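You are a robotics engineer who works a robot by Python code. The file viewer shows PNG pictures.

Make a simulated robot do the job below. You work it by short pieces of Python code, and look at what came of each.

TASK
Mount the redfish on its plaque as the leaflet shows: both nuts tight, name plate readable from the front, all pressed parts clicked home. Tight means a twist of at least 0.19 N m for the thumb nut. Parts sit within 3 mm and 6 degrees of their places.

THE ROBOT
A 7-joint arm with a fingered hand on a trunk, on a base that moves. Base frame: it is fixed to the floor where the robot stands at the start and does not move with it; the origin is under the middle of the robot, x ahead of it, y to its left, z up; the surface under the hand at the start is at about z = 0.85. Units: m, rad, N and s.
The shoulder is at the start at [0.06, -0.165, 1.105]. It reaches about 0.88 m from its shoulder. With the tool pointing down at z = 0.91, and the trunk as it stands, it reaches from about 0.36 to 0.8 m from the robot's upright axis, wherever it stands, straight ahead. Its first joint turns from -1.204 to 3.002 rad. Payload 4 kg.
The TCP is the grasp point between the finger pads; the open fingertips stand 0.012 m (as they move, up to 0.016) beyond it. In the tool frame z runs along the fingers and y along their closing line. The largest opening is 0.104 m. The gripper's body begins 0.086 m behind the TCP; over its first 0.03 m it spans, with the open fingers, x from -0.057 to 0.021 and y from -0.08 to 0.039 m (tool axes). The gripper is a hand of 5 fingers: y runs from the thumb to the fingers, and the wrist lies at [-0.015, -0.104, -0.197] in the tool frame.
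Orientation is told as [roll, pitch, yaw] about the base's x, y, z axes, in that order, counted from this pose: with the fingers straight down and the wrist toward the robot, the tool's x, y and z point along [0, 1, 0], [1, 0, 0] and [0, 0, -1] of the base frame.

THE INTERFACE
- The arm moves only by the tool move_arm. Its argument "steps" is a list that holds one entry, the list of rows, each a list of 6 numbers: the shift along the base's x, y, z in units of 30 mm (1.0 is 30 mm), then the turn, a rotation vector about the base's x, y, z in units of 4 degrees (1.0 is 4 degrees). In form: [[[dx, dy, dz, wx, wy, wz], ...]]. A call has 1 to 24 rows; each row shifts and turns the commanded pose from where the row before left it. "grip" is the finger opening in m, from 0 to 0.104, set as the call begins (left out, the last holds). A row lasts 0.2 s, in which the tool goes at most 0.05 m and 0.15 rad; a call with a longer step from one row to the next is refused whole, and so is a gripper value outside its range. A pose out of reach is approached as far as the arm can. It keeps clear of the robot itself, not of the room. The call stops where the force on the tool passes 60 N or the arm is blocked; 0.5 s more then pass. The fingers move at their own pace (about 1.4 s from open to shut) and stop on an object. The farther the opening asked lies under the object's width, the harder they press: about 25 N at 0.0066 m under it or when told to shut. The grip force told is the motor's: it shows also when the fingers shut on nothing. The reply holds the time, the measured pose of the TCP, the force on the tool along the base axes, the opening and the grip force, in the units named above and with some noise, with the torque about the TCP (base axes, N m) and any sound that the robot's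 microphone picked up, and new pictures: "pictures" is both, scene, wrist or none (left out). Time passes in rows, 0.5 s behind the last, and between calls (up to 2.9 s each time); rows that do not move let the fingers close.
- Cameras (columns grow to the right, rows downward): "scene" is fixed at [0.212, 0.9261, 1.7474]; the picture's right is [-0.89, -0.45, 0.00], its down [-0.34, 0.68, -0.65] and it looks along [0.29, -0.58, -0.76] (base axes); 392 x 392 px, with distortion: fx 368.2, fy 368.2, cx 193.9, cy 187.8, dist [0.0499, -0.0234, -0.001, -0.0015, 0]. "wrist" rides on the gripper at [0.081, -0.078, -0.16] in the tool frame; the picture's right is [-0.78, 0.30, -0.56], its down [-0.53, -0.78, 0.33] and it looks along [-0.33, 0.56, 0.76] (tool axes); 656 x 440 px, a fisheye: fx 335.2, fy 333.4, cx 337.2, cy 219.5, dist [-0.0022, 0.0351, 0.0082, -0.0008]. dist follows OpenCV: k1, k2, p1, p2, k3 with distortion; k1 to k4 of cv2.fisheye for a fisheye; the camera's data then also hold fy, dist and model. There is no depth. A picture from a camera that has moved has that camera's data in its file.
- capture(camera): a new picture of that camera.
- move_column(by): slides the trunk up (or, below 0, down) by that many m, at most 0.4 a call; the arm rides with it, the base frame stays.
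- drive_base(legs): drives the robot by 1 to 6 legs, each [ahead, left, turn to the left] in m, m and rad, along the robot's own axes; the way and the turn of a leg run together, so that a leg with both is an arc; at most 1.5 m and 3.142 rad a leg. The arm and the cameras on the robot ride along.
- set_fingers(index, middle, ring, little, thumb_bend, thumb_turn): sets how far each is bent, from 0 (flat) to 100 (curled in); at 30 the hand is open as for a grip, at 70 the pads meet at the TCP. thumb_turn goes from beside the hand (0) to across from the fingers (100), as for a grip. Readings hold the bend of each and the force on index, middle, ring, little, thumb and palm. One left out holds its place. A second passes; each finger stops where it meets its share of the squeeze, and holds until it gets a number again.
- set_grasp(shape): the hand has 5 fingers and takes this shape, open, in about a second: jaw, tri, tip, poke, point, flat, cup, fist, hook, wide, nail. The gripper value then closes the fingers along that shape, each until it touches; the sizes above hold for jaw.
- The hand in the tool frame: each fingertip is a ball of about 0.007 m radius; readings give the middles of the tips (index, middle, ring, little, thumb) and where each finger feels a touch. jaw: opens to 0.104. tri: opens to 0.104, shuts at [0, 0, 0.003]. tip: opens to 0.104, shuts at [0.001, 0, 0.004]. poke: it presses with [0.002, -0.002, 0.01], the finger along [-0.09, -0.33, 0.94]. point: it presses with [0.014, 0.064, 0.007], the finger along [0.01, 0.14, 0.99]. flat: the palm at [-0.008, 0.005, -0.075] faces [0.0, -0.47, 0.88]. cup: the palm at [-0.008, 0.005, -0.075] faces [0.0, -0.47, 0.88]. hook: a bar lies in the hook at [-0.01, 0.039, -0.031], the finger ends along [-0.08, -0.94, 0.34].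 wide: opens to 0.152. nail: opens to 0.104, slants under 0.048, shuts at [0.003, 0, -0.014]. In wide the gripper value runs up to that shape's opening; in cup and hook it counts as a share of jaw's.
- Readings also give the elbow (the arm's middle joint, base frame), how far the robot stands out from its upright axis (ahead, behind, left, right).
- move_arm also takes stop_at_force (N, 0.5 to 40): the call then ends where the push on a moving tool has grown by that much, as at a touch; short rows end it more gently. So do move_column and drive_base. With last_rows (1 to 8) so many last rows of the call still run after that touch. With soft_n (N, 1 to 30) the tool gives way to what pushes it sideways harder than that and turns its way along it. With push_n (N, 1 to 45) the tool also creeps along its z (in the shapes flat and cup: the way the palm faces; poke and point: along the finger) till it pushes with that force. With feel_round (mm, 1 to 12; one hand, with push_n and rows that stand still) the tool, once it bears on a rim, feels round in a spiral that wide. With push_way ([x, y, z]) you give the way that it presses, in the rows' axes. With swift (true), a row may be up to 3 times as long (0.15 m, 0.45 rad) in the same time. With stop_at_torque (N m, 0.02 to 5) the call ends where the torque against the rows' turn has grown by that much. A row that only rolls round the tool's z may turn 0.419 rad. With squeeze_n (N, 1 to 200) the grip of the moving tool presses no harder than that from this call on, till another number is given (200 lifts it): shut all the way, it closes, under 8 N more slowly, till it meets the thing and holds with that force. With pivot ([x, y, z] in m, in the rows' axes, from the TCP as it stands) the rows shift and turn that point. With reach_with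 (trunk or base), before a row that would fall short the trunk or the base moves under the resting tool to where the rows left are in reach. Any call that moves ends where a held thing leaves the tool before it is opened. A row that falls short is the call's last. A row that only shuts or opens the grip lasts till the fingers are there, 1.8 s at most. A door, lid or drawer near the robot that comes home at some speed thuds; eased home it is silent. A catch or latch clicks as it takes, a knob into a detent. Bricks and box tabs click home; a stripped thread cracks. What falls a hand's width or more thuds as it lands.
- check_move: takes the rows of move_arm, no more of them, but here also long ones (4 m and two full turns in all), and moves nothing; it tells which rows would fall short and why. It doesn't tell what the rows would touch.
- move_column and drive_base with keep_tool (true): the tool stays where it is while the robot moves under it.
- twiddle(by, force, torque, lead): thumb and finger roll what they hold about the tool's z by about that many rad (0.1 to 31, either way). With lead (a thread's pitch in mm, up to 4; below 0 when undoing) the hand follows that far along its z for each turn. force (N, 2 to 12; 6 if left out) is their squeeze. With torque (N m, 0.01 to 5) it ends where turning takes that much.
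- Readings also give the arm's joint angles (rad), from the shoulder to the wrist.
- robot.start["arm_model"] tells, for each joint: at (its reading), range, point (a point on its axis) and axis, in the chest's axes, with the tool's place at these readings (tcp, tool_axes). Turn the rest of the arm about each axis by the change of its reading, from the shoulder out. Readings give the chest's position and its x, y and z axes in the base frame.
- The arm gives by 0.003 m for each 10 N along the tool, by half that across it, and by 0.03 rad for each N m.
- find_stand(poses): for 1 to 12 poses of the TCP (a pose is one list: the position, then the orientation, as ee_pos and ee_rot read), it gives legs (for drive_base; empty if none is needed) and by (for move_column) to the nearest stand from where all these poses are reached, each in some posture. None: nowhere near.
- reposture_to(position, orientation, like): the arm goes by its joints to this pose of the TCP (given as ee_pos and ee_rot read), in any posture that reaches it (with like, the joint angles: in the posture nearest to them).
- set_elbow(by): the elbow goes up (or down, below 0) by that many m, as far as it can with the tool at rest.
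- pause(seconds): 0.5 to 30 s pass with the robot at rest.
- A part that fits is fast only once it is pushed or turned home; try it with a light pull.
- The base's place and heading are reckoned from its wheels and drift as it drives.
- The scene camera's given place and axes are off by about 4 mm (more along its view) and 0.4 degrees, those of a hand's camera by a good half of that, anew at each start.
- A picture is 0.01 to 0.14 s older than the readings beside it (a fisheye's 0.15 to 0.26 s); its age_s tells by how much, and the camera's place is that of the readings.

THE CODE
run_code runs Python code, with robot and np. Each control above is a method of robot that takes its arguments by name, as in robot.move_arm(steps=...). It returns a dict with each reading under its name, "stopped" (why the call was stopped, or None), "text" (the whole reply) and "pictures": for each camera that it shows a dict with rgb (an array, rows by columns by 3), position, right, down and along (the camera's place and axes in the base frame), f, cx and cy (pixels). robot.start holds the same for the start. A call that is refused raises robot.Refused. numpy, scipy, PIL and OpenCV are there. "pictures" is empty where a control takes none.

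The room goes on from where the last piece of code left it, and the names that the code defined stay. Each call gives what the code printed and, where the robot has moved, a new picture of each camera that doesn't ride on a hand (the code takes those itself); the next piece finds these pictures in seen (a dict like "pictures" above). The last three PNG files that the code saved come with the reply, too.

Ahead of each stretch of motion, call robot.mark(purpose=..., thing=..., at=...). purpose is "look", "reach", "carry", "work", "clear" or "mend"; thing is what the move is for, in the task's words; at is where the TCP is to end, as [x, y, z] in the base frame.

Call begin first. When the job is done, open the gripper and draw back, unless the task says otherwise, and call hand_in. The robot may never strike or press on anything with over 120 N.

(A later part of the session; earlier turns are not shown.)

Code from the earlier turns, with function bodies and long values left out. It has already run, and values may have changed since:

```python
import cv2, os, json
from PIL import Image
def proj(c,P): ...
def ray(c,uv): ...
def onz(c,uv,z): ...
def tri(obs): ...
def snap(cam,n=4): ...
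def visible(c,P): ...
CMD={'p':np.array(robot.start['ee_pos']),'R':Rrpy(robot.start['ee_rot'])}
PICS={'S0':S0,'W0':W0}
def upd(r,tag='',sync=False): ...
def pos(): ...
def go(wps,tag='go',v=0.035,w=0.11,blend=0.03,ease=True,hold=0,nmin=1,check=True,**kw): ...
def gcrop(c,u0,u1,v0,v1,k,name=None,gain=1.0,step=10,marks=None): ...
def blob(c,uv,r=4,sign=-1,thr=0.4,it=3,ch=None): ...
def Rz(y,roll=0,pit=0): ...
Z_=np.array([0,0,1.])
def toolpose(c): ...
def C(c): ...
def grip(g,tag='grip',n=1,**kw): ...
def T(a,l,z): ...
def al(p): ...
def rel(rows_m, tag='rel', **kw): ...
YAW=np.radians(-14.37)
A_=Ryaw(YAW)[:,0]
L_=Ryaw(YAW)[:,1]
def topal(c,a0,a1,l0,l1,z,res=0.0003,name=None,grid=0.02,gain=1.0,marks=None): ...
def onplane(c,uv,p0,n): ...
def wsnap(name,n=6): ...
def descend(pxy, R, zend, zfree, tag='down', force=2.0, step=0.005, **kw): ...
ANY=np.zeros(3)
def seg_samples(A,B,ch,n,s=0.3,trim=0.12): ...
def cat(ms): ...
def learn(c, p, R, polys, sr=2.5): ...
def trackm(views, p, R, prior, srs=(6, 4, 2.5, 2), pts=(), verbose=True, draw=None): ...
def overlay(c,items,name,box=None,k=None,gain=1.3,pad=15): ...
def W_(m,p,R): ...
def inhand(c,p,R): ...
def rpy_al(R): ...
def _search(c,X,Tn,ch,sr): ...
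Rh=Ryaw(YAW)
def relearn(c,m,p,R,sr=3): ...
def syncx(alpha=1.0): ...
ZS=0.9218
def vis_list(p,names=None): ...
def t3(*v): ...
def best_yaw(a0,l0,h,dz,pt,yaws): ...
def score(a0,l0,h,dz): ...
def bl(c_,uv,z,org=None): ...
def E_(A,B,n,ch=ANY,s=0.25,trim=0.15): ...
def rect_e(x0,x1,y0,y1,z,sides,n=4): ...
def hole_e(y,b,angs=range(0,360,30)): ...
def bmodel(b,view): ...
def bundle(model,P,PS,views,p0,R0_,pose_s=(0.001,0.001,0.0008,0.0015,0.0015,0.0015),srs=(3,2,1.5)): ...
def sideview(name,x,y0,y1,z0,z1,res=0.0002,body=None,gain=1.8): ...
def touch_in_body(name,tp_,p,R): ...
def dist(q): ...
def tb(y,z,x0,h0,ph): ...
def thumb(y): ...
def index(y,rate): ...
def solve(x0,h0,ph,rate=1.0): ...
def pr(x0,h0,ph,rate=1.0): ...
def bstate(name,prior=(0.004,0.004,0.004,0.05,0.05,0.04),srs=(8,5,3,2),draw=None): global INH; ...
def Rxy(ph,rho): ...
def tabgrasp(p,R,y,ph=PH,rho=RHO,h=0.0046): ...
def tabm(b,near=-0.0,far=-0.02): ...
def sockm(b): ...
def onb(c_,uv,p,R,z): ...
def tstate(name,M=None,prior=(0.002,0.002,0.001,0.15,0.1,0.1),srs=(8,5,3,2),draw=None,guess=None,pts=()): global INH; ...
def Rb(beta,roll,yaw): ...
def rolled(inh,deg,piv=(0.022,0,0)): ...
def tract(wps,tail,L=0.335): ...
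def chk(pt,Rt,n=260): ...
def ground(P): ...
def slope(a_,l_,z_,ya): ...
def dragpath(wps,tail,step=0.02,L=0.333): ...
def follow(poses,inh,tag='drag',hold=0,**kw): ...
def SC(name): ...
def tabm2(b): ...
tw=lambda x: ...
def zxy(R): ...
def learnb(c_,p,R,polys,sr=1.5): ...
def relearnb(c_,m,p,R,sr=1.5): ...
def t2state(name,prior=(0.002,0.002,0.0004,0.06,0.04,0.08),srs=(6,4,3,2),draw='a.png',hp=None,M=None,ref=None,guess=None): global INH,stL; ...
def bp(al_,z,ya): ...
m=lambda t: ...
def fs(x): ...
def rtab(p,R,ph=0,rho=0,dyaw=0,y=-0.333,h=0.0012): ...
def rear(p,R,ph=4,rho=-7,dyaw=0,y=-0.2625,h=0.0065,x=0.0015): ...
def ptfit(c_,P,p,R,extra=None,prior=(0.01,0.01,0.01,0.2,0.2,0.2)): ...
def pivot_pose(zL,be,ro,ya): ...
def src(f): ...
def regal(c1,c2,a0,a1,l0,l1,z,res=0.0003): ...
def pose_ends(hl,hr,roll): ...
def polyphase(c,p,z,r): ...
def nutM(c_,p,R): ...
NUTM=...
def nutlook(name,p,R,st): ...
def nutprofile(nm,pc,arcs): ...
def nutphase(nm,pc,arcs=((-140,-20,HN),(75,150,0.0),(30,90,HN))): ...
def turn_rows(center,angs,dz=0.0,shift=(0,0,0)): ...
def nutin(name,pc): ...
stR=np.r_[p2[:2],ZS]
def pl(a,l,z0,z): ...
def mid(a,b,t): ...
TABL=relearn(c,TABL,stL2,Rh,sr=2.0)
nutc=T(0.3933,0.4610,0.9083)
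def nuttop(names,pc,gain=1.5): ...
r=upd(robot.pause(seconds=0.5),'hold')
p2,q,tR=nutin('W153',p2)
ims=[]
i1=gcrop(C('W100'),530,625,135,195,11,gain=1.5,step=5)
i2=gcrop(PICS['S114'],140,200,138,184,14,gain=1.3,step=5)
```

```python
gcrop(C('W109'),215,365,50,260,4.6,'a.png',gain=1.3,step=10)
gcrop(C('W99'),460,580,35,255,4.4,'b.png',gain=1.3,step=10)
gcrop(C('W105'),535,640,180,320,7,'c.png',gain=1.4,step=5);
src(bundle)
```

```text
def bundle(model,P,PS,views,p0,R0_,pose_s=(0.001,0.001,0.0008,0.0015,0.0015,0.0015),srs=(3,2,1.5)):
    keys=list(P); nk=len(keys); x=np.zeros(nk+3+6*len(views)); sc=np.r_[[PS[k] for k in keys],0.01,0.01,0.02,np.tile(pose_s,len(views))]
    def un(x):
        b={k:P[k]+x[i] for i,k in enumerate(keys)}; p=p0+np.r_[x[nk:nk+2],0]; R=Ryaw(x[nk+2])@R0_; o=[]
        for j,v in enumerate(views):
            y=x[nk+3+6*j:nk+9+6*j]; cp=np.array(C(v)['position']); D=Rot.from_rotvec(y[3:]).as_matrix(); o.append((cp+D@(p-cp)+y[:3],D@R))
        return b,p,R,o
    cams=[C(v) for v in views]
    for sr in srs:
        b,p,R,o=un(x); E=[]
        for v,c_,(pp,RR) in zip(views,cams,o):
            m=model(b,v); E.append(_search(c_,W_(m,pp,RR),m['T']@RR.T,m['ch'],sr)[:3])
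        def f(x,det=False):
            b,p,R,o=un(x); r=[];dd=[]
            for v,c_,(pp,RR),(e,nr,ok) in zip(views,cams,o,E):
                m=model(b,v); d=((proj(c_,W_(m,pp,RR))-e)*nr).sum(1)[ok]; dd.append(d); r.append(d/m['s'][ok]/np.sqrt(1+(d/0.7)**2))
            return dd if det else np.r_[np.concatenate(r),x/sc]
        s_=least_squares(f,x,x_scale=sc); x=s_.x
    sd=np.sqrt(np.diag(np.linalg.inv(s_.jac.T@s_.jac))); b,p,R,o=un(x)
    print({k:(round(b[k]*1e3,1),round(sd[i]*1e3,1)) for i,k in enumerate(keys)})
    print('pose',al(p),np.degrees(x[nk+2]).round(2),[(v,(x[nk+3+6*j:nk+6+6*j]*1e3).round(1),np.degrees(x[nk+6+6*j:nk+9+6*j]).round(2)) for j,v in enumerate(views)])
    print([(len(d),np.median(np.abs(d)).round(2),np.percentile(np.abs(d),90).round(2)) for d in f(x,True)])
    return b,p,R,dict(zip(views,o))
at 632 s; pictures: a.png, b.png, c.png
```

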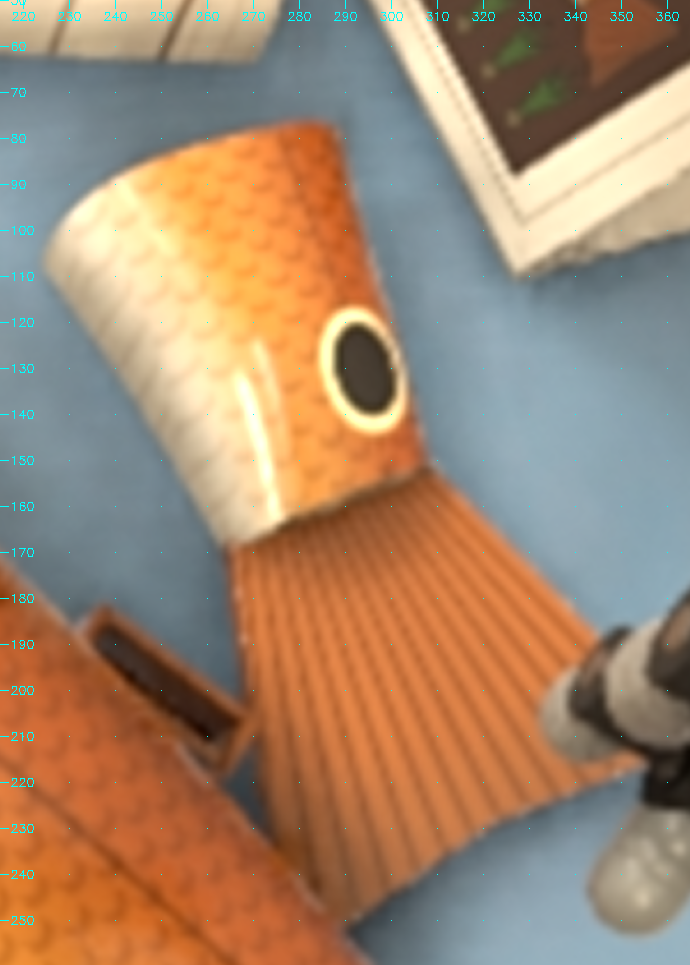

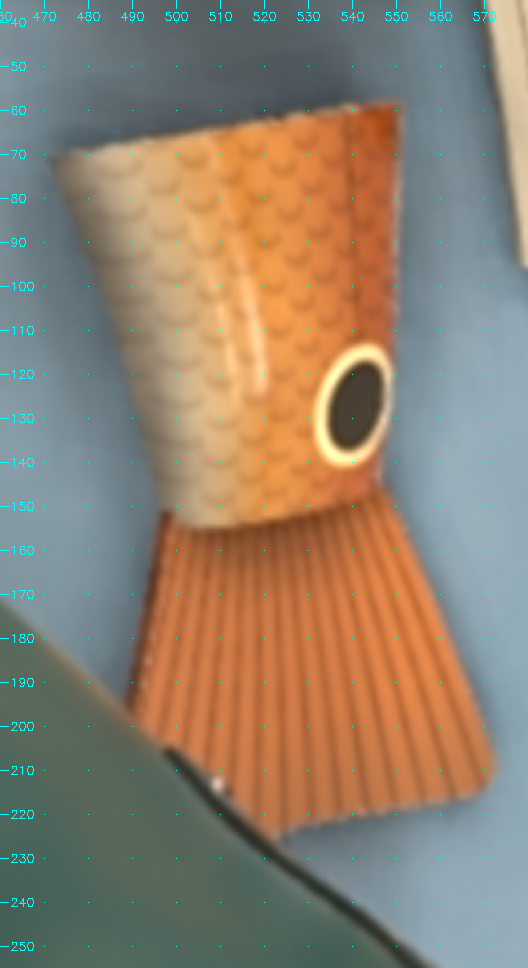

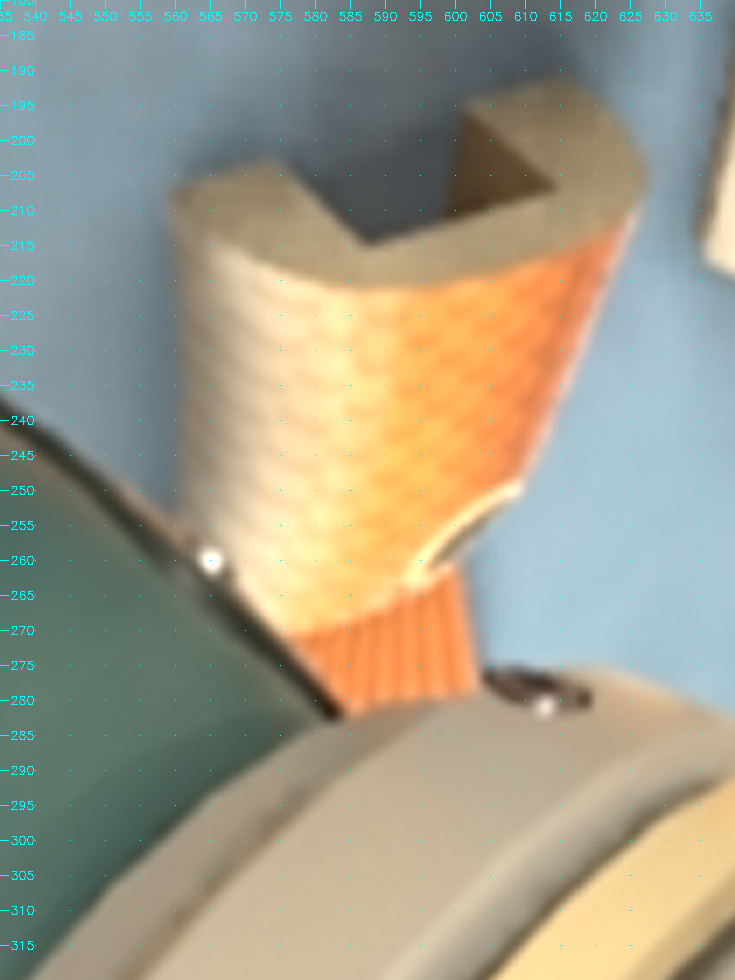

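```python
F105=[(558.8,207),(574.3,202.3),(601.7,194.5),(615.7,190.7),(587.7,215.2),(614.7,206.8)]
F100=[(539.7,163),(554.5,158.5),(582.3,152.2),(596,148.5),(569.3,166.3),(596.5,159.5)]
for nm,F in (('W105',F105),('W100',F100)):
    c_=C(nm); B=onz(c_,np.array(F[:4]),0.85); print(nm,al(B))
    ex=B[3]-B[0]; ex/=np.linalg.norm(ex); ey=np.cross(Z_,ex); print('yaw',np.degrees(np.arctan2(ex@L_,ex@A_)))
    print(al(np.array([onplane(c_,f,B[1],ey) for f in F[4:]])) if True else '')
obs=[('W99',(540.3,126.5)),('W109',(294.3,130.3)),('W98',(341.5,135.5)),('W93',(338.7,158)),('W113',(311,99.5)),('W114',(276.3,25.3)),('W100',(589.7,215.3))]
o=[(C(n),blob(C(n),uv,r=11 if n not in('W114','W100') else 9,thr=0.5)) for n,uv in obs]; print([x[1].round(1) for x in o])
P,res=tri(o); print(al(P),res)
print('fin far tip',[al(onz(C(n),uv,0.857)) for n,uv in (('W114',(337,91.5)),('W115',(325,58)),('W99',(572.5,211)))])
print('fin near tip',[al(onz(C(n),uv,0.857)) for n,uv in (('W114',(293,135)),('W115',(289,101)))])
print('near bottom edge',[al(onz(C(n),uv,0.85)) for n,uv in (('W99',(472,70.5)),('W99',(484.5,107)),('W99',(497,150)),('W109',(224.5,108)),('W109',(244,136)),('W109',(263.5,168.5)))])
i1=topal(C('W109'),0.54,0.68,0.24,0.43,0.857,res=0.0002,grid=0.01,gain=1.3); Image.fromarray(i1).save('a.png')
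i1=topal(C('W98'),0.54,0.68,0.24,0.43,0.857,res=0.0002,grid=0.01,gain=1.3); Image.fromarray(i1).save('b.png')
i1=topal(C('W86'),0.54,0.68,0.24,0.43,0.857,res=0.0002,grid=0.01,gain=1.3); Image.fromarray(i1).save('c.png')
```

```text
W105 [[0.5776 0.4108 0.85  ]
 [0.5952 0.4111 0.85  ]
 [0.6283 0.411  0.85  ]
 [0.6462 0.4107 0.85  ]]
yaw -0.12405486030995251
[[0.5954 0.4111 0.8725]
 [0.627  0.4111 0.8722]]
W100 [[0.5769 0.4093 0.85  ]
 [0.5937 0.4101 0.85  ]
 [0.6272 0.4097 0.85  ]
 [0.6448 0.41   0.85  ]]
yaw 0.6348750854492117
[[0.5937 0.4101 0.8734]
 [0.6244 0.4105 0.8744]]
[array([540.8, 125.6]), array([294. , 131.2]), array([344.7, 138.9]), array([337.1, 151.1]), array([311. ,  98.7]), array([275.9,  25.6]), array([588.6, 217.2])]
[0.6202 0.3567 0.8757] [array([1.5, 0. ]), array([ 0.4, -0. ]), array([-5.2, -3.5]), array([1. , 8.7]), array([1.2, 0.6]), array([0.7, 0.7]), array([ 2.1, -2.8])]
fin far tip [array([0.6572, 0.2626, 0.857 ]), array([0.6565, 0.2612, 0.857 ]), array([0.659 , 0.2626, 0.857 ])]
fin near tip [array([0.5592, 0.2633, 0.857 ]), array([0.5592, 0.2628, 0.857 ])]
near bottom edge [array([0.577 , 0.4095, 0.85  ]), array([0.5813, 0.3773, 0.85  ]), array([0.5861, 0.3379, 0.85  ]), array([0.5777, 0.4102, 0.85  ]), array([0.5838, 0.3763, 0.85  ]), array([0.5874, 0.3398, 0.85  ])]
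at 632 s; pictures: a.png, b.png, c.png
```

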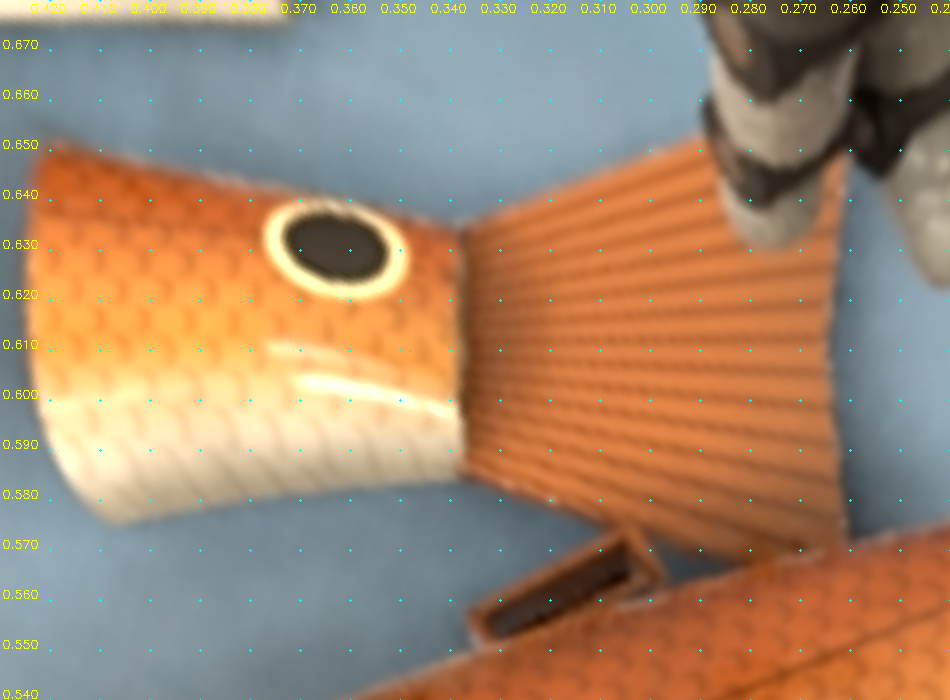

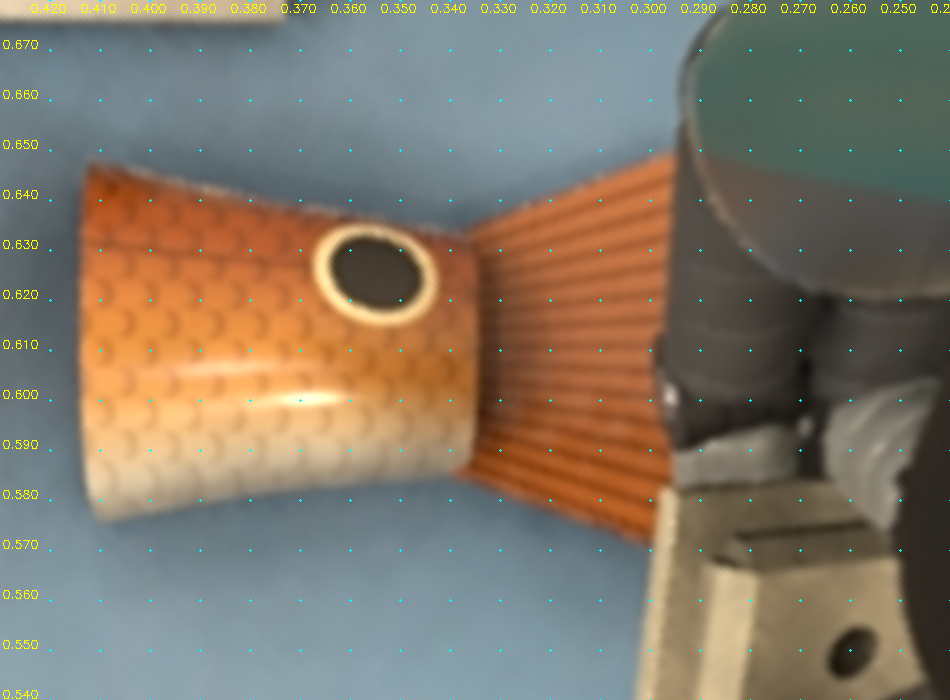

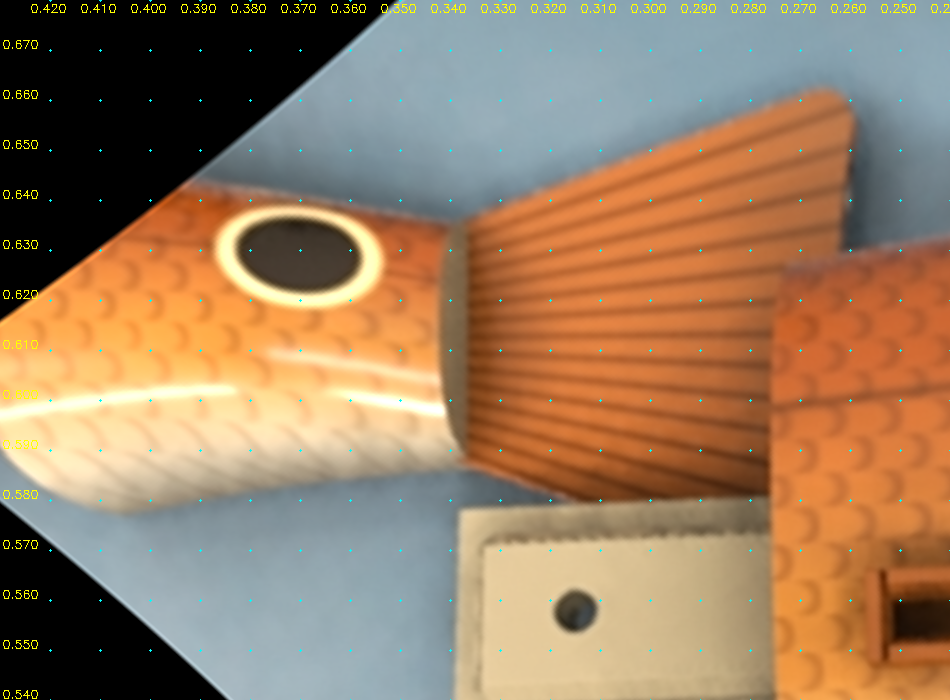

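```python
i1=gcrop(C('W109'),280,480,0,130,4,gain=1.0,step=10); i2=gcrop(C('W113'),280,480,0,130,4,gain=1.0,step=10)
Image.fromarray(np.vstack([i1,i2])).save('a.png')
print(al(onz(C('W109'),(328,110),0.85)),al(onz(C('W113'),(331,89.5),0.85)))
cS=SC('S113'); B0=onz(cS,(449/3,478/3),0.85); B1=onz(cS,(130/3,715/3),0.85); print(al(B0),al(B1))
print(al(onplane(cS,(320/3,228/3),B0,L_)))
```

```text
[0.6822 0.3744 0.85  ] [0.6823 0.3741 0.85  ]
[0.6819 0.3658 0.85  ] [0.6848 0.787  0.85  ]
[0.8315 0.3658 1.1097]
at 632 s; pictures: a.png
```

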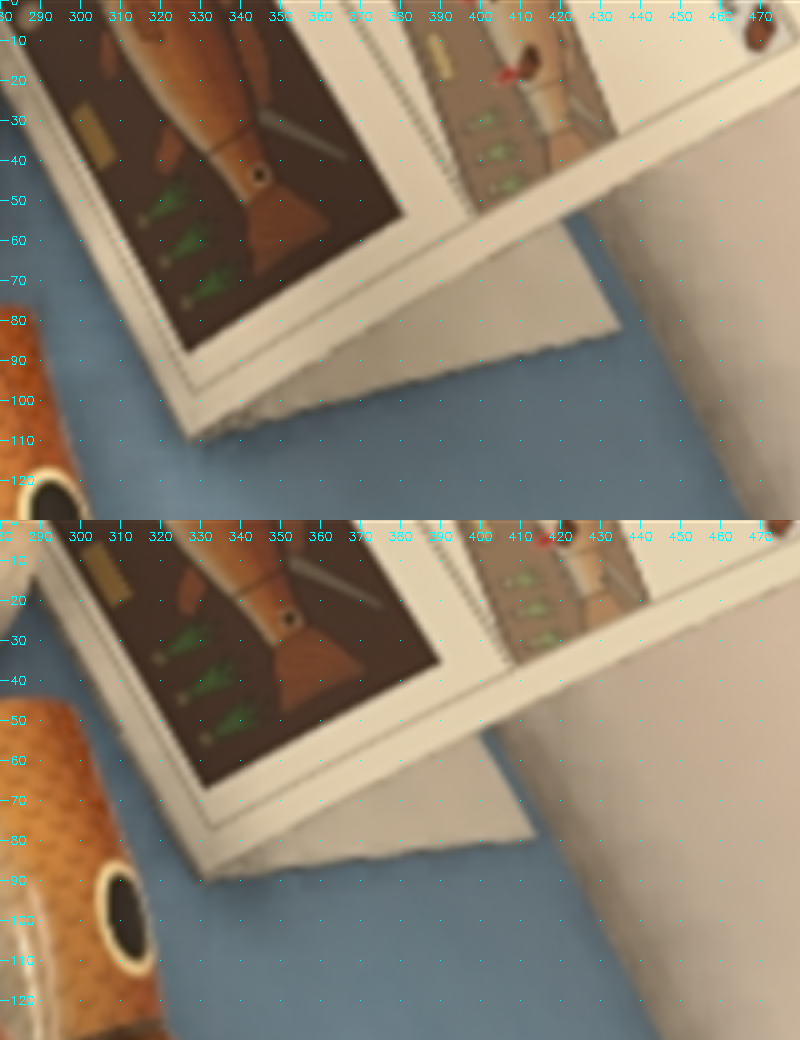

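```python
stL=np.r_[T(0.3929,0.4613,0)[:2],ZS]
robot.mark(purpose="clear",thing="thumb nut",at=[float(x) for x in pos()+[0,0,0.05]])
r=rel([(0,0,0)],tag='open',grip=0.038); syncx(0.7)
Rt0=Rz(YAW); gt=T(0.6103,0.378,0.862)
robot.mark(purpose="reach",thing="tail",at=[float(x) for x in gt])
p0=CMD['p'].copy()
r=go([(p0+[0,0,0.055],None),(T(0.56,0.40,0.96),Rt0),(gt+[0,0,0.06],Rt0)],tag='to tail',v=0.03,blend=0.02)
r=upd(robot.set_grasp(shape='tri'),'tri')
w=wsnap('W154'); c=C(w); PICS['S154']=snap('scene',6)
gcrop(c,100,500,100,440,3,'a.png',gain=1.2,step=20);
```

```text
open t=633.8 pos [0.4955, 0.3523, 0.9065] rot [0.01, 0.003, 0.007] F [0.6, 0.3, 0.4] M [0.01, -0.01, -0.01] w 0.038 gf 0.1 ff [0.1, 0.0, 0.0, 0.1, 0.1, 0.0] 
   | mean force: [-0.06, -1.08, 0.26] | joints allow a turn about the tool's z of: [5.061, -1.222]
to tail t=636.6 pos [0.6856, 0.2142, 0.9213] rot [-0.004, -0.003, -0.265] F [0.2, 0.1, -0.3] M [-0.01, 0.03, -0.03] w 0.0378 gf 0.2 ff [0.1, 0.0, 0.0, 0.0, 0.1, 0.0] 
   | joints allow a turn about the tool's z of: [1.745, -0.698]
   err [ 0.6 -0.5 -0.7] [-0.27 -0.11 -0.81]
tri t=637.5 pos [0.6854, 0.2144, 0.9213] rot [-0.004, -0.003, -0.265] F [0.2, 0.4, 0.4] M [-0.02, -0.01, 0.01] w 0.0981 gf 0.1 ff [0.1, 0.0, 0.1, 0.0, 0.0, 0.0]
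at 638 s; pictures: scene, a.png
```

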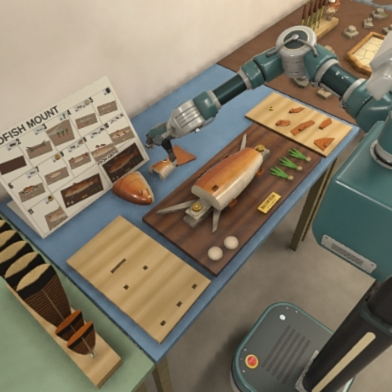

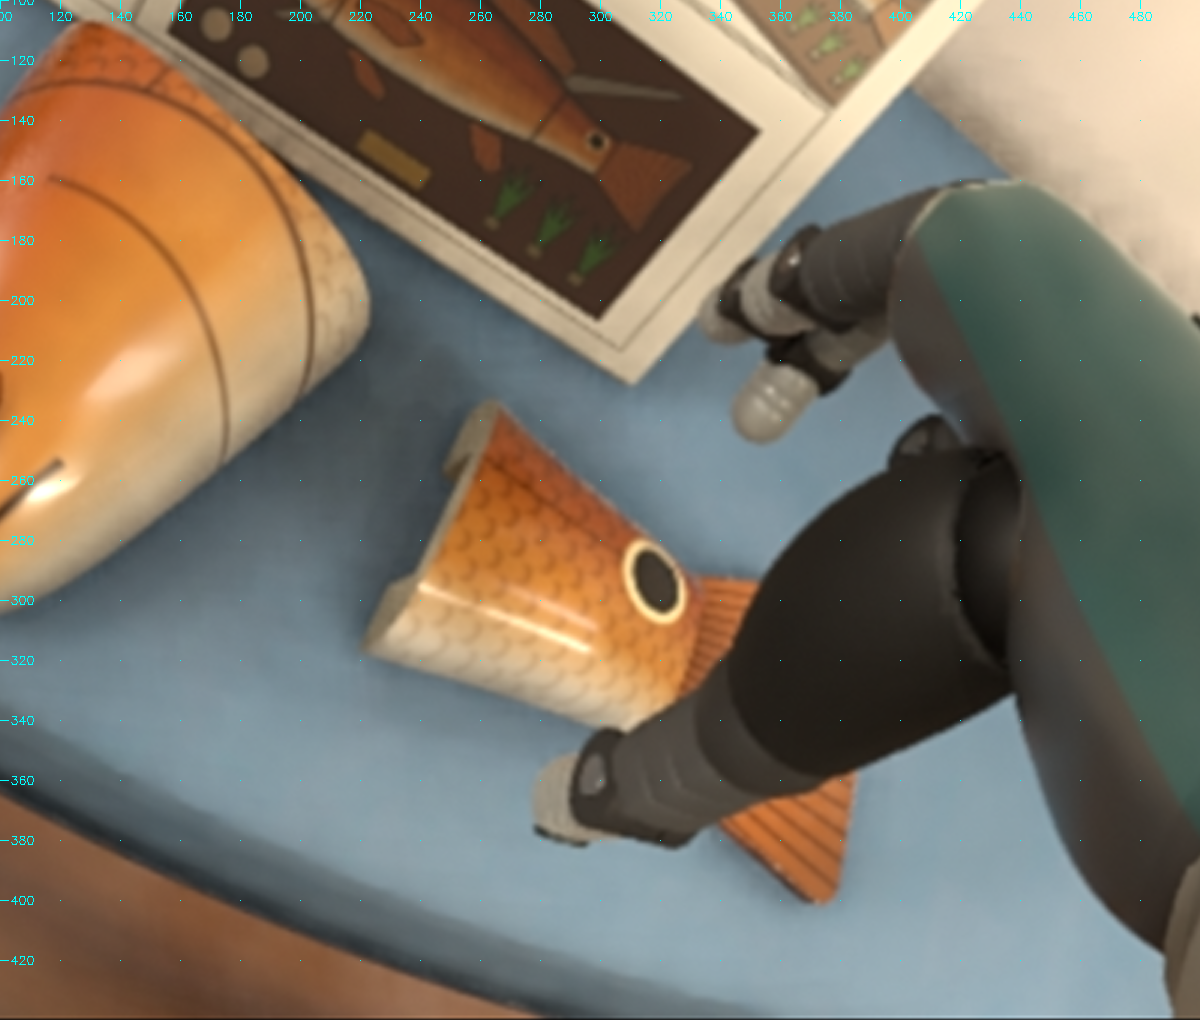

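```python
pT=T(0.6107,0.4102,0.85)
c5=C('W105'); o5=T(0.6118,0.411,0.85)
arc_uv=[(560,211),(565,215),(570,218),(575,220),(580,221),(587,221.5),(595,221),(602,219.5),(610,217),(618,214),(624,211),(627.3,205),(624.5,199),(620,194)]
ARC=al(np.array([onplane(c5,u,o5,L_) for u in arc_uv])-o5); print((ARC*1e3).round(1)[:,[0,2]].tolist())
TP={'F1':(-0.034,0,0),'F2':(-0.0166,0,0),'F3':(0.0166,0,0),'F4':(0.0343,0,0),'F5':(-0.0164,0,0.0228),'F6':(0.0155,0,0.0228),'spot':(0.0095,-0.0537,0.0257),'tipn':(-0.0515,-0.147,0.007),'tipf':(0.0465,-0.148,0.007)}
mk=np.r_[np.array(list(TP.values())),ARC]@Rh.T+pT
gcrop(c,210,400,220,410,5.5,'a.png',gain=1.3,step=10,marks=proj(c,mk))
gcrop(c,215,285,225,325,10,'b.png',gain=1.5,step=5,marks=proj(c,mk));
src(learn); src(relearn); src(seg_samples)
```

```text
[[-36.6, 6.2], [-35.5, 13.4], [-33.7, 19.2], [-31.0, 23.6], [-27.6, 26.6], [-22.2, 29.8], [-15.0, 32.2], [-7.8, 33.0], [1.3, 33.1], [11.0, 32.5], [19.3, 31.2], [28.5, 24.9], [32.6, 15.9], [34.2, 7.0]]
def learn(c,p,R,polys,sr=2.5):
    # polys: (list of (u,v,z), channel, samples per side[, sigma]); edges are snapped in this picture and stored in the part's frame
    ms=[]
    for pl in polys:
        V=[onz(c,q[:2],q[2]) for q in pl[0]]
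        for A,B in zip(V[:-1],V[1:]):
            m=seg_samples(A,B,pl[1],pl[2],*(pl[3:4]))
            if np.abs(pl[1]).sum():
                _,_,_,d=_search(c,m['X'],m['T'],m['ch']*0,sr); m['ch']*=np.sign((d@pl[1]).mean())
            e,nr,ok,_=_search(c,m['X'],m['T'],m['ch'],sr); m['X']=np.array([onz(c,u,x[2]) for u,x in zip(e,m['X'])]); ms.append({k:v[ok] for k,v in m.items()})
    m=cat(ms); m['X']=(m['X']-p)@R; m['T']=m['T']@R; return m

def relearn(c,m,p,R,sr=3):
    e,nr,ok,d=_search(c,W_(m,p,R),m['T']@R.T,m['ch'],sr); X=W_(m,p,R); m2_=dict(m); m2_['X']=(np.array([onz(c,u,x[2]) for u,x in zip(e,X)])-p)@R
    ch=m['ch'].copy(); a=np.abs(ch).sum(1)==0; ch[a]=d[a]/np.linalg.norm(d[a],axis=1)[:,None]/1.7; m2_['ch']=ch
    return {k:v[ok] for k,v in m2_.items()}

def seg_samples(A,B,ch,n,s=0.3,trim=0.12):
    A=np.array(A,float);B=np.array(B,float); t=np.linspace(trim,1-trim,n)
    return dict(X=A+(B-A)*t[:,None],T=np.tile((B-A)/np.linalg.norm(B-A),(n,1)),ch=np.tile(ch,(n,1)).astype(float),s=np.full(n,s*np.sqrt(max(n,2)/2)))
at 638 s; pictures: a.png, b.png
```

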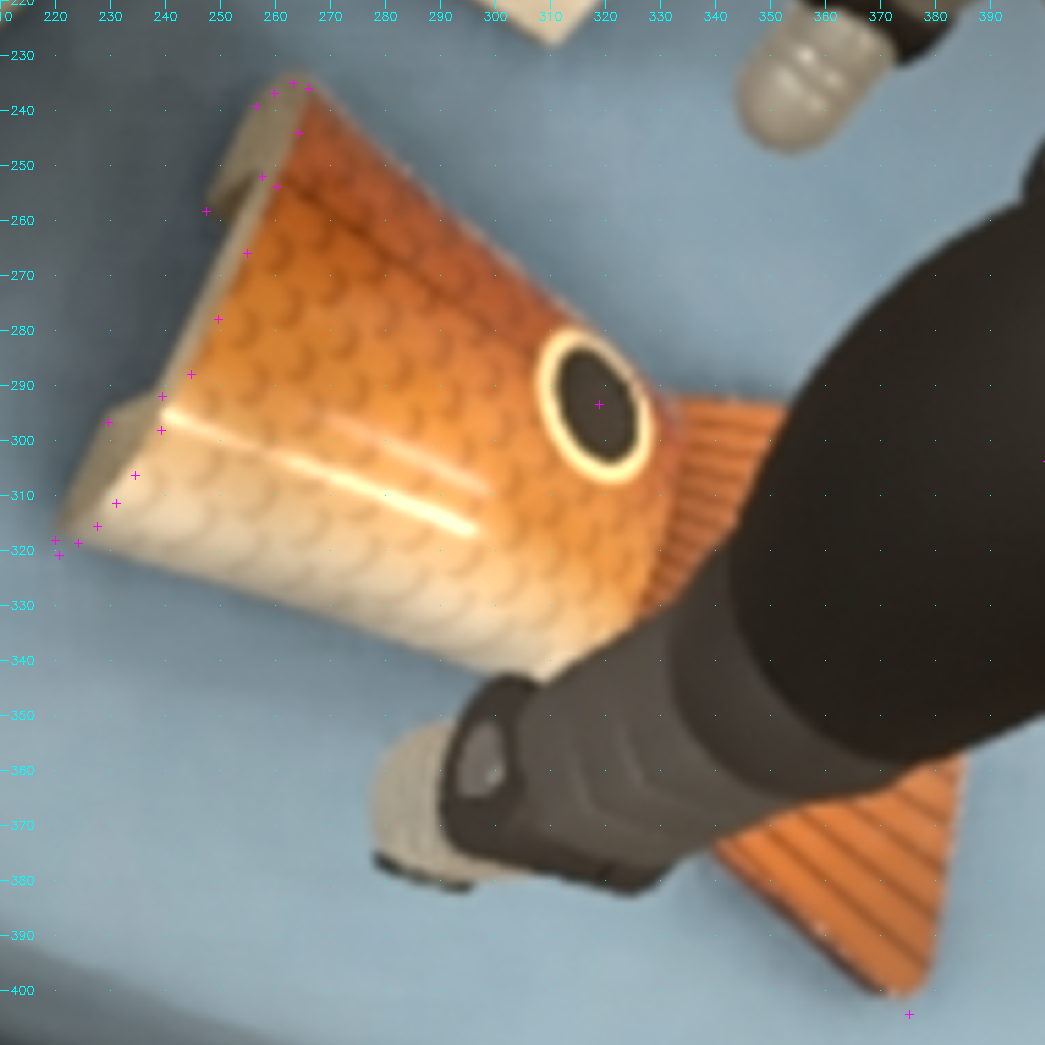

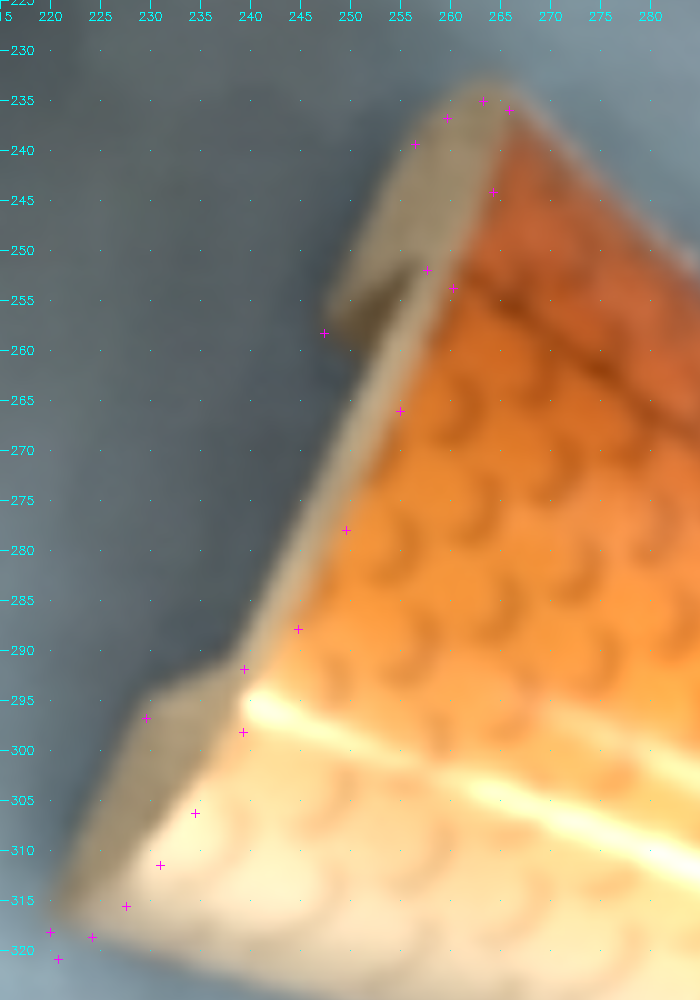

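```python
P=[(TP['F1'],(220.2,316.5),0.6),(TP['F2'],(229.3,295.2),0.5),(TP['F3'],(247.3,256.7),0.5),(TP['F5'],(238.3,290.7),0.7),(TP['F6'],(256.7,250.7),0.7),(TP['spot'],(318.3,293.7),0.8)]
pT,RT=ptfit(c,P,pT,Rh,prior=(0.003,0.003,0.0001,0.001,0.001,0.012)); print(al(pT),rpy_al(RT))
def learnp(c_,p,R,polys,sr=2.0):
    # polys: (uv list, ('y'|'z'|'x',value), samples per side); edges snapped and stored on that plane of the part's frame
    ms=[]
    for uvs,(ax,val),n in polys:
        k='xyz'.index(ax); nrm=R[:,k]; o=p+nrm*val
        V=[onplane(c_,u,o,nrm) for u in uvs]
        for A,B in zip(V[:-1],V[1:]):
            m=seg_samples(A,B,ANY,n,trim=0.12 if n>2 else 0.25); e,nr,ok,d=_search(c_,m['X'],m['T'],m['ch'],sr)
            m['X']=np.array([onplane(c_,u,o,nrm) for u in e]); ms.append({k_:v[ok] for k_,v in m.items()})
    m=cat(ms); m['X']=(m['X']-p)@R; m['T']=m['T']@R; return m
TAILM=learnp(c,pT,RT,[([(220.2,316.5),(229.3,295.2)],('y',0),4),([(229.3,295.2),(238.3,290.7)],('y',0),2),([(238.3,290.7),(252.5,260)],('y',0),6),([(247.3,256.7),(256,238)],('y',0),4),
   ([(266,236.5),(262,249),(256.5,263),(250,276.5),(244,288)],('y',0),2),
   ([(222,318),(250,326),(280,335),(305,343)],('z',0.002),3),
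   ([(341,376),(367,399)],('z',0.001),4),([(379.5,392),(385,362)],('z',0.007),4),([(333,291.7),(352,293.5)],('z',0.007),3)])
an=np.radians(np.arange(0,360,30)); ring=np.c_[318.3+6.8*np.cos(an)+2.0*np.sin(an),293.7+10.6*np.sin(an)]
ns=RT@np.array([0.3,-0.15,0.94]); ns/=np.linalg.norm(ns); osp=onz(c,(318.3,293.7),0.8757)
Xr=np.array([onplane(c,u,osp,ns) for u in ring]); Tr=np.roll(Xr,-1,0)-np.roll(Xr,1,0); Tr/=np.linalg.norm(Tr,axis=1)[:,None]
m=dict(X=Xr,T=Tr,ch=np.tile(ANY,(12,1)).astype(float),s=np.full(12,0.5)); e,nr,ok,d=_search(c,m['X'],m['T'],m['ch'],1.6)
m['X']=(np.array([onplane(c,u,osp,ns) for u in e])-pT)@RT; m['T']=Tr@RT; TAILM=cat([TAILM,m])
overlay(c,[W_(TAILM,pT,RT)],'a.png',box=(210,400,220,410),k=5.5)
gt=pT+RT@np.array([-0.0004,-0.0322,0.012]); print(al(gt))
Rt0=Rz(YAW+np.radians(rpy_al(RT)[2]))
syncx(0.7)
r=descend(gt,Rt0,0.858,0.885,force=2.5,step=0.004,grip=0.074); print(r['fingertips'])
w=wsnap('W155'); c=C(w)
p_,R_=trackm([(c,TAILM)],pT,RT,(0.002,0.002,0.0005,0.003,0.003,0.01),srs=(5,3,2)); tp,tR=toolpose(w); print(al(p_),tR.T@(p_-tp))
overlay(c,[W_(TAILM,p_,R_)],'b.png',box=(210,450,170,410),k=4.5);
```

```text
res [-1.3  0.3 -0.3  0.3 -0.2  0.8  0.9 -0.4  1.  -0.1  0.3 -1.5  0.3  0.1 -0.  -0.  -0.1 -0.4]
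[0.6115 0.4109 0.85  ] [-0.  -0.  -0.3]
[0.6109 0.3787 0.862 ]
down t=641.1 pos [0.6866, 0.2153, 0.8606] rot [-0.001, -0.004, -0.256] F [0.1, -0.6, 0.6] M [-0.01, -0.07, 0.01] w 0.076 gf 0.0 ff [0.0, 0.4, 0.0, 0.1, 0.2, 0.0] STOP:stopped in row 15: the force on the tool changed by as much as was asked; the commanded pose now lies on the row's line, as far along as the tool got
   | touch: [-, [-0.0129, 0.0436, 0.0124], -, -, -] | joints allow a turn about the tool's z of: [1.571, -0.524] | stopped in row 15: the force on the tool changed by as much as was asked; the commanded pose now lies on the row's line, as far along as the tool got
[[0.0091, 0.0444, 0.0038], [-0.009, 0.0443, 0.004], [-0.0259, -0.0065, -0.0552], [-0.0367, -0.0084, -0.0619], [0.0002, -0.0452, 0.0028]]
  fit [-1.8 -0.2 -0.4] [ 0.1 -0.   0.1] sd [0.1 0.1 0.3] [0.1 0.2 0.1] n 40/54 med 0.20 p90 0.62
[0.6097 0.4106 0.8496] [ 0.0314 -0.0018  0.0117]
at 641 s; pictures: scene, a.png, b.png
```

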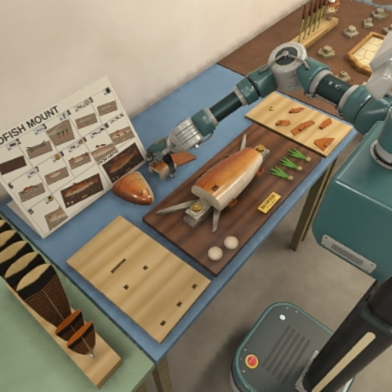

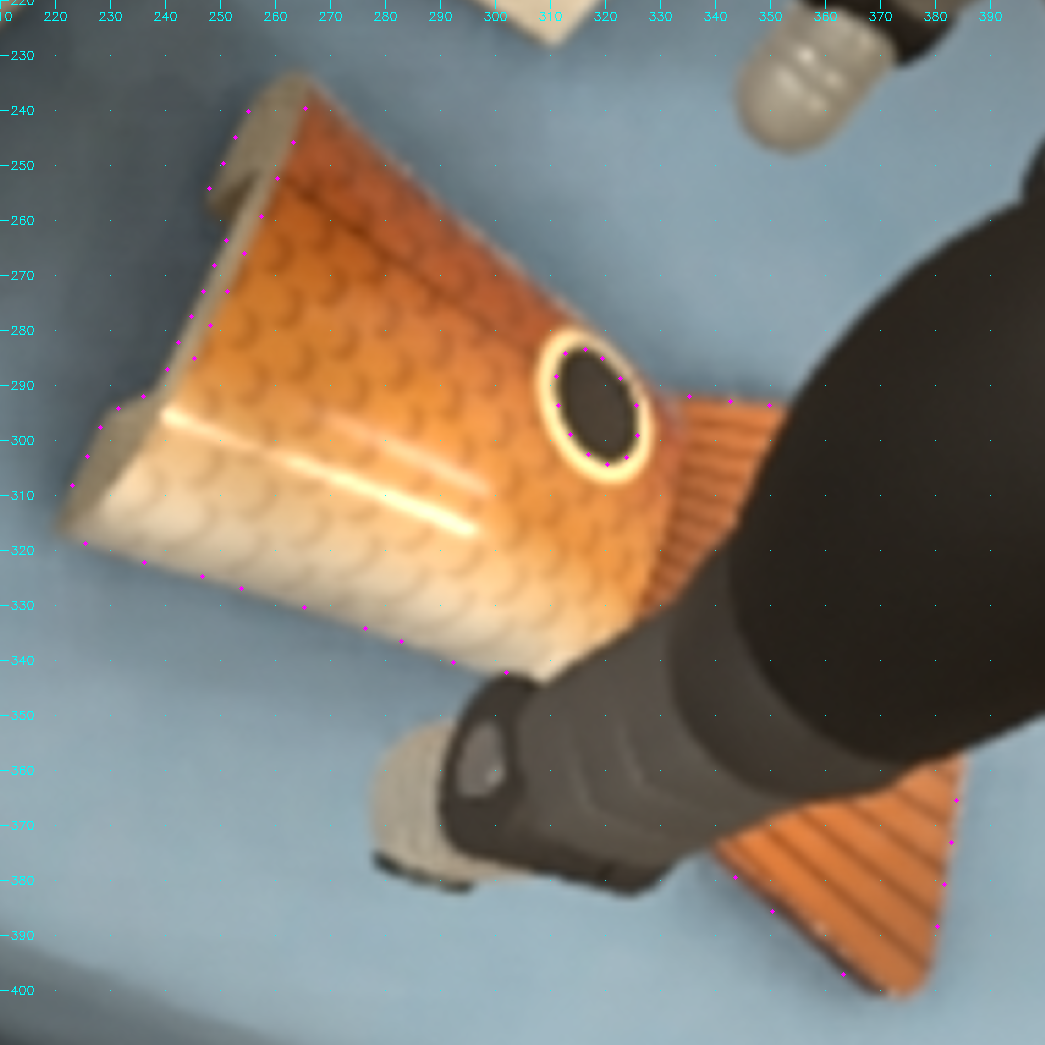

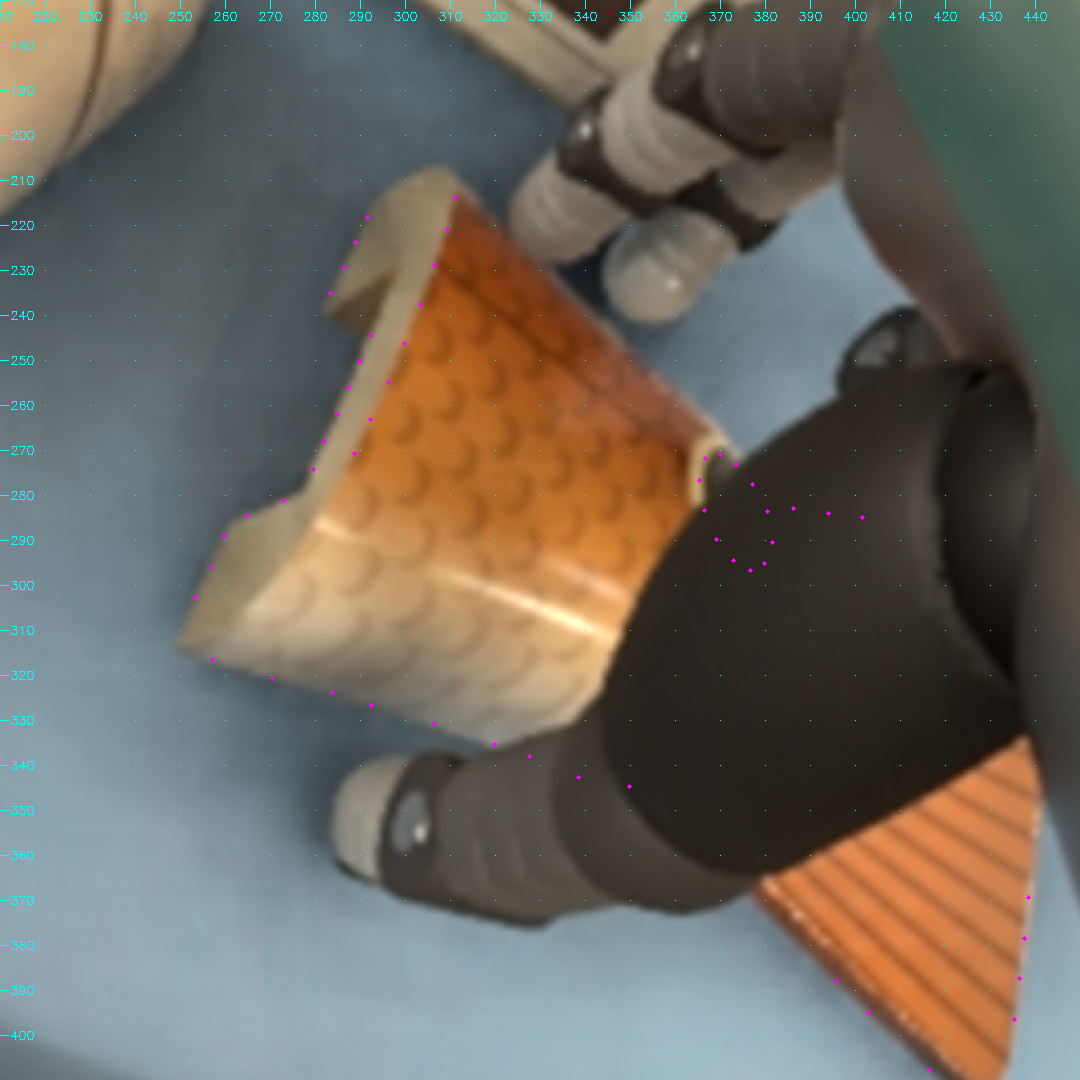

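```python
uvm=proj(c,W_(TAILM,p_,R_)); keep=~((uvm[:,0]>318)&(uvm[:,1]>272)&(uvm[:,1]<360))&~((uvm[:,0]>280)&(uvm[:,0]<312)&(uvm[:,1]>315))
TAILH={k:v[keep] for k,v in TAILM.items()}; print(keep.sum())
r=rel([(0,0,0.0003)]+[(0,0,0)]*2,tag='grip',grip=0.0,squeeze_n=14); r=grip(0.0,squeeze_n=14,n=1); print(r['fingertips'])
w=wsnap('W156'); c=C(w)
p_,R_=trackm([(c,TAILH)],p_,R_,(0.003,0.003,0.0005,0.005,0.005,0.05),srs=(6,4,3,2)); tp,tR=toolpose(w); print(al(p_),rpy_al(R_),tR.T@(p_-tp))
INH=inhand(w,p_,R_); INH0=INH
print((np.array([t for t in r['touch'][:5] if t is not None])-INH[0])@INH[1])
overlay(c,[W_(TAILH,p_,R_)],'b.png',box=(210,450,170,430),k=4);
```

```text
34
grip t=643.5 pos [0.6882, 0.215, 0.8635] rot [-0.001, -0.004, -0.256] F [0.7, 0.0, -0.3] M [-0.04, -0.06, -0.05] w 0.0496 gf 14.0 ff [6.8, 7.0, 0.1, 0.0, 13.5, 0.1] 
   | mean force: [0.23, -0.02, 0.07] | touch: [[0.0084, 0.0271, 0.0038], [-0.0084, 0.024, 0.0043], -, -, [0.0007, -0.0321, 0.0044]] | joints allow a turn about the tool's z of: [1.571, -0.524]
grip t=643.9 pos [0.6882, 0.215, 0.8635] rot [-0.001, -0.004, -0.256] F [0.9, 0.6, 0.1] M [-0.01, -0.06, 0.02] w 0.0496 gf 14.4 ff [6.9, 7.0, 0.0, 0.1, 13.5, 0.1] 
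   | mean force: [-0.41, 0.02, 0.13] | touch: [[0.0087, 0.0271, 0.0039], [-0.0081, 0.0232, 0.0035], -, -, [0.0006, -0.0319, 0.0042]] | joints allow a turn about the tool's z of: [1.571, -0.524]
[[0.0075, 0.0312, 0.0044], [-0.0081, 0.0276, 0.0037], [-0.0248, -0.0064, -0.064], [-0.0358, -0.0067, -0.0694], [-0.0004, -0.037, 0.0035]]
  fit [-0.7 -0.2  0.4] [-0.4  0.1  0.6] sd [0.2 0.2 0.4] [0.1 0.3 0.1] n 34/34 med 0.11 p90 0.47
[0.6089 0.4105 0.85  ] [-0.2  0.   0.5] [ 0.031  -0.0031  0.0134]
[[ 0.0299 -0.0228  0.0096]
 [ 0.0257 -0.0395  0.01  ]
 [-0.0292 -0.03    0.0091]]
at 644 s; pictures: scene, b.png
```

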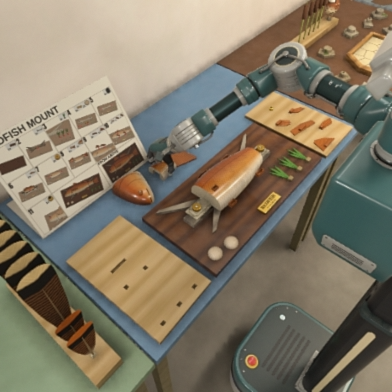

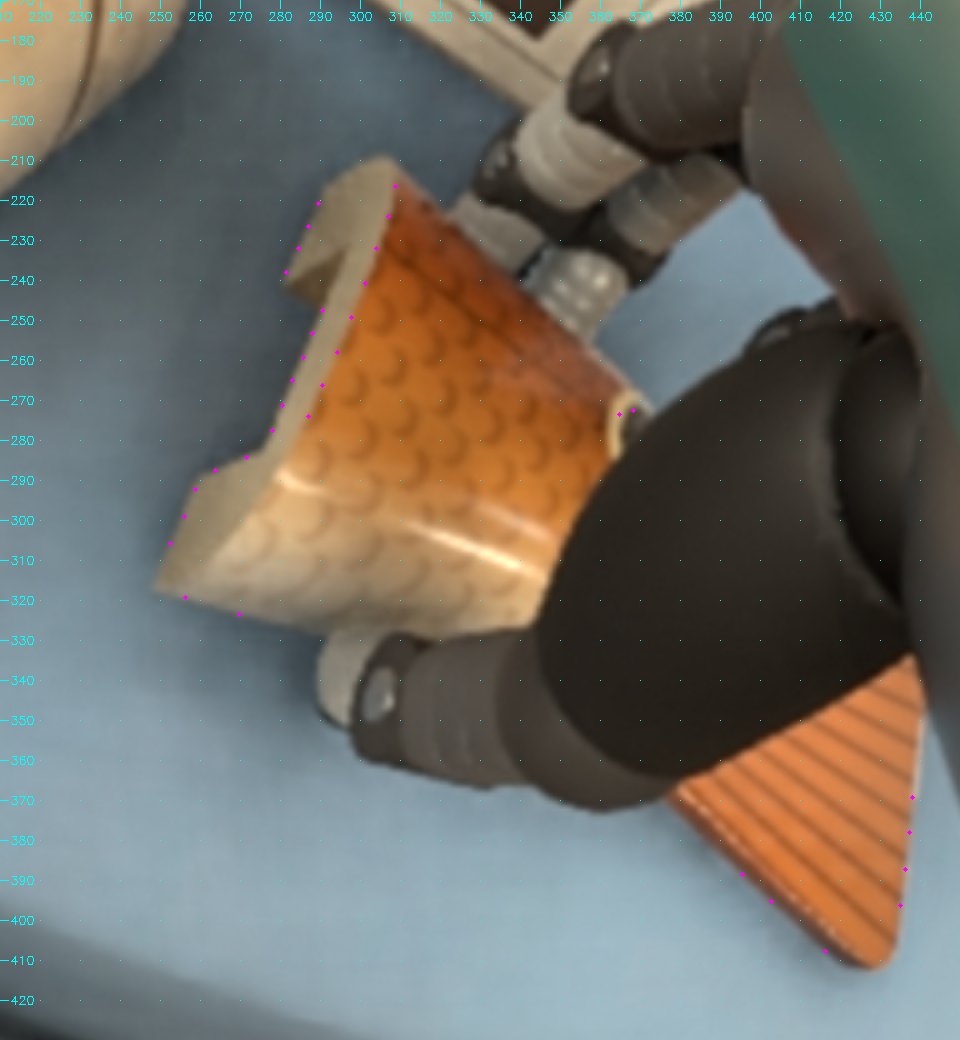

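```python
c23=C('W123'); c27=C('W127'); c36=C('W136')
i1=gcrop(c23,140,320,150,320,3.6,gain=1.3,step=10); i2=gcrop(c27,140,320,150,320,3.6,gain=1.3,step=10); i3=gcrop(c36,140,320,160,330,3.6,gain=1.3,step=10); i4=gcrop(C('W130'),140,320,170,340,3.6,gain=1.3,step=10)
Image.fromarray(np.vstack([np.hstack([i1,i2]),np.hstack([i3,i4])])).save('a.png')
for n in ('W123','W127','W136','W130'): print(n,al(np.array(C(n)['position'])))
print(al(stR),al(stL))
```

```text
W123 [0.2949 0.1951 1.0975]
W127 [0.2982 0.1956 1.0671]
W136 [0.3255 0.2258 1.0667]
W130 [0.3539 0.2415 1.0663]
[0.3917 0.1407 0.9218] [0.3929 0.4613 0.9218]
at 644 s; pictures: a.png
```

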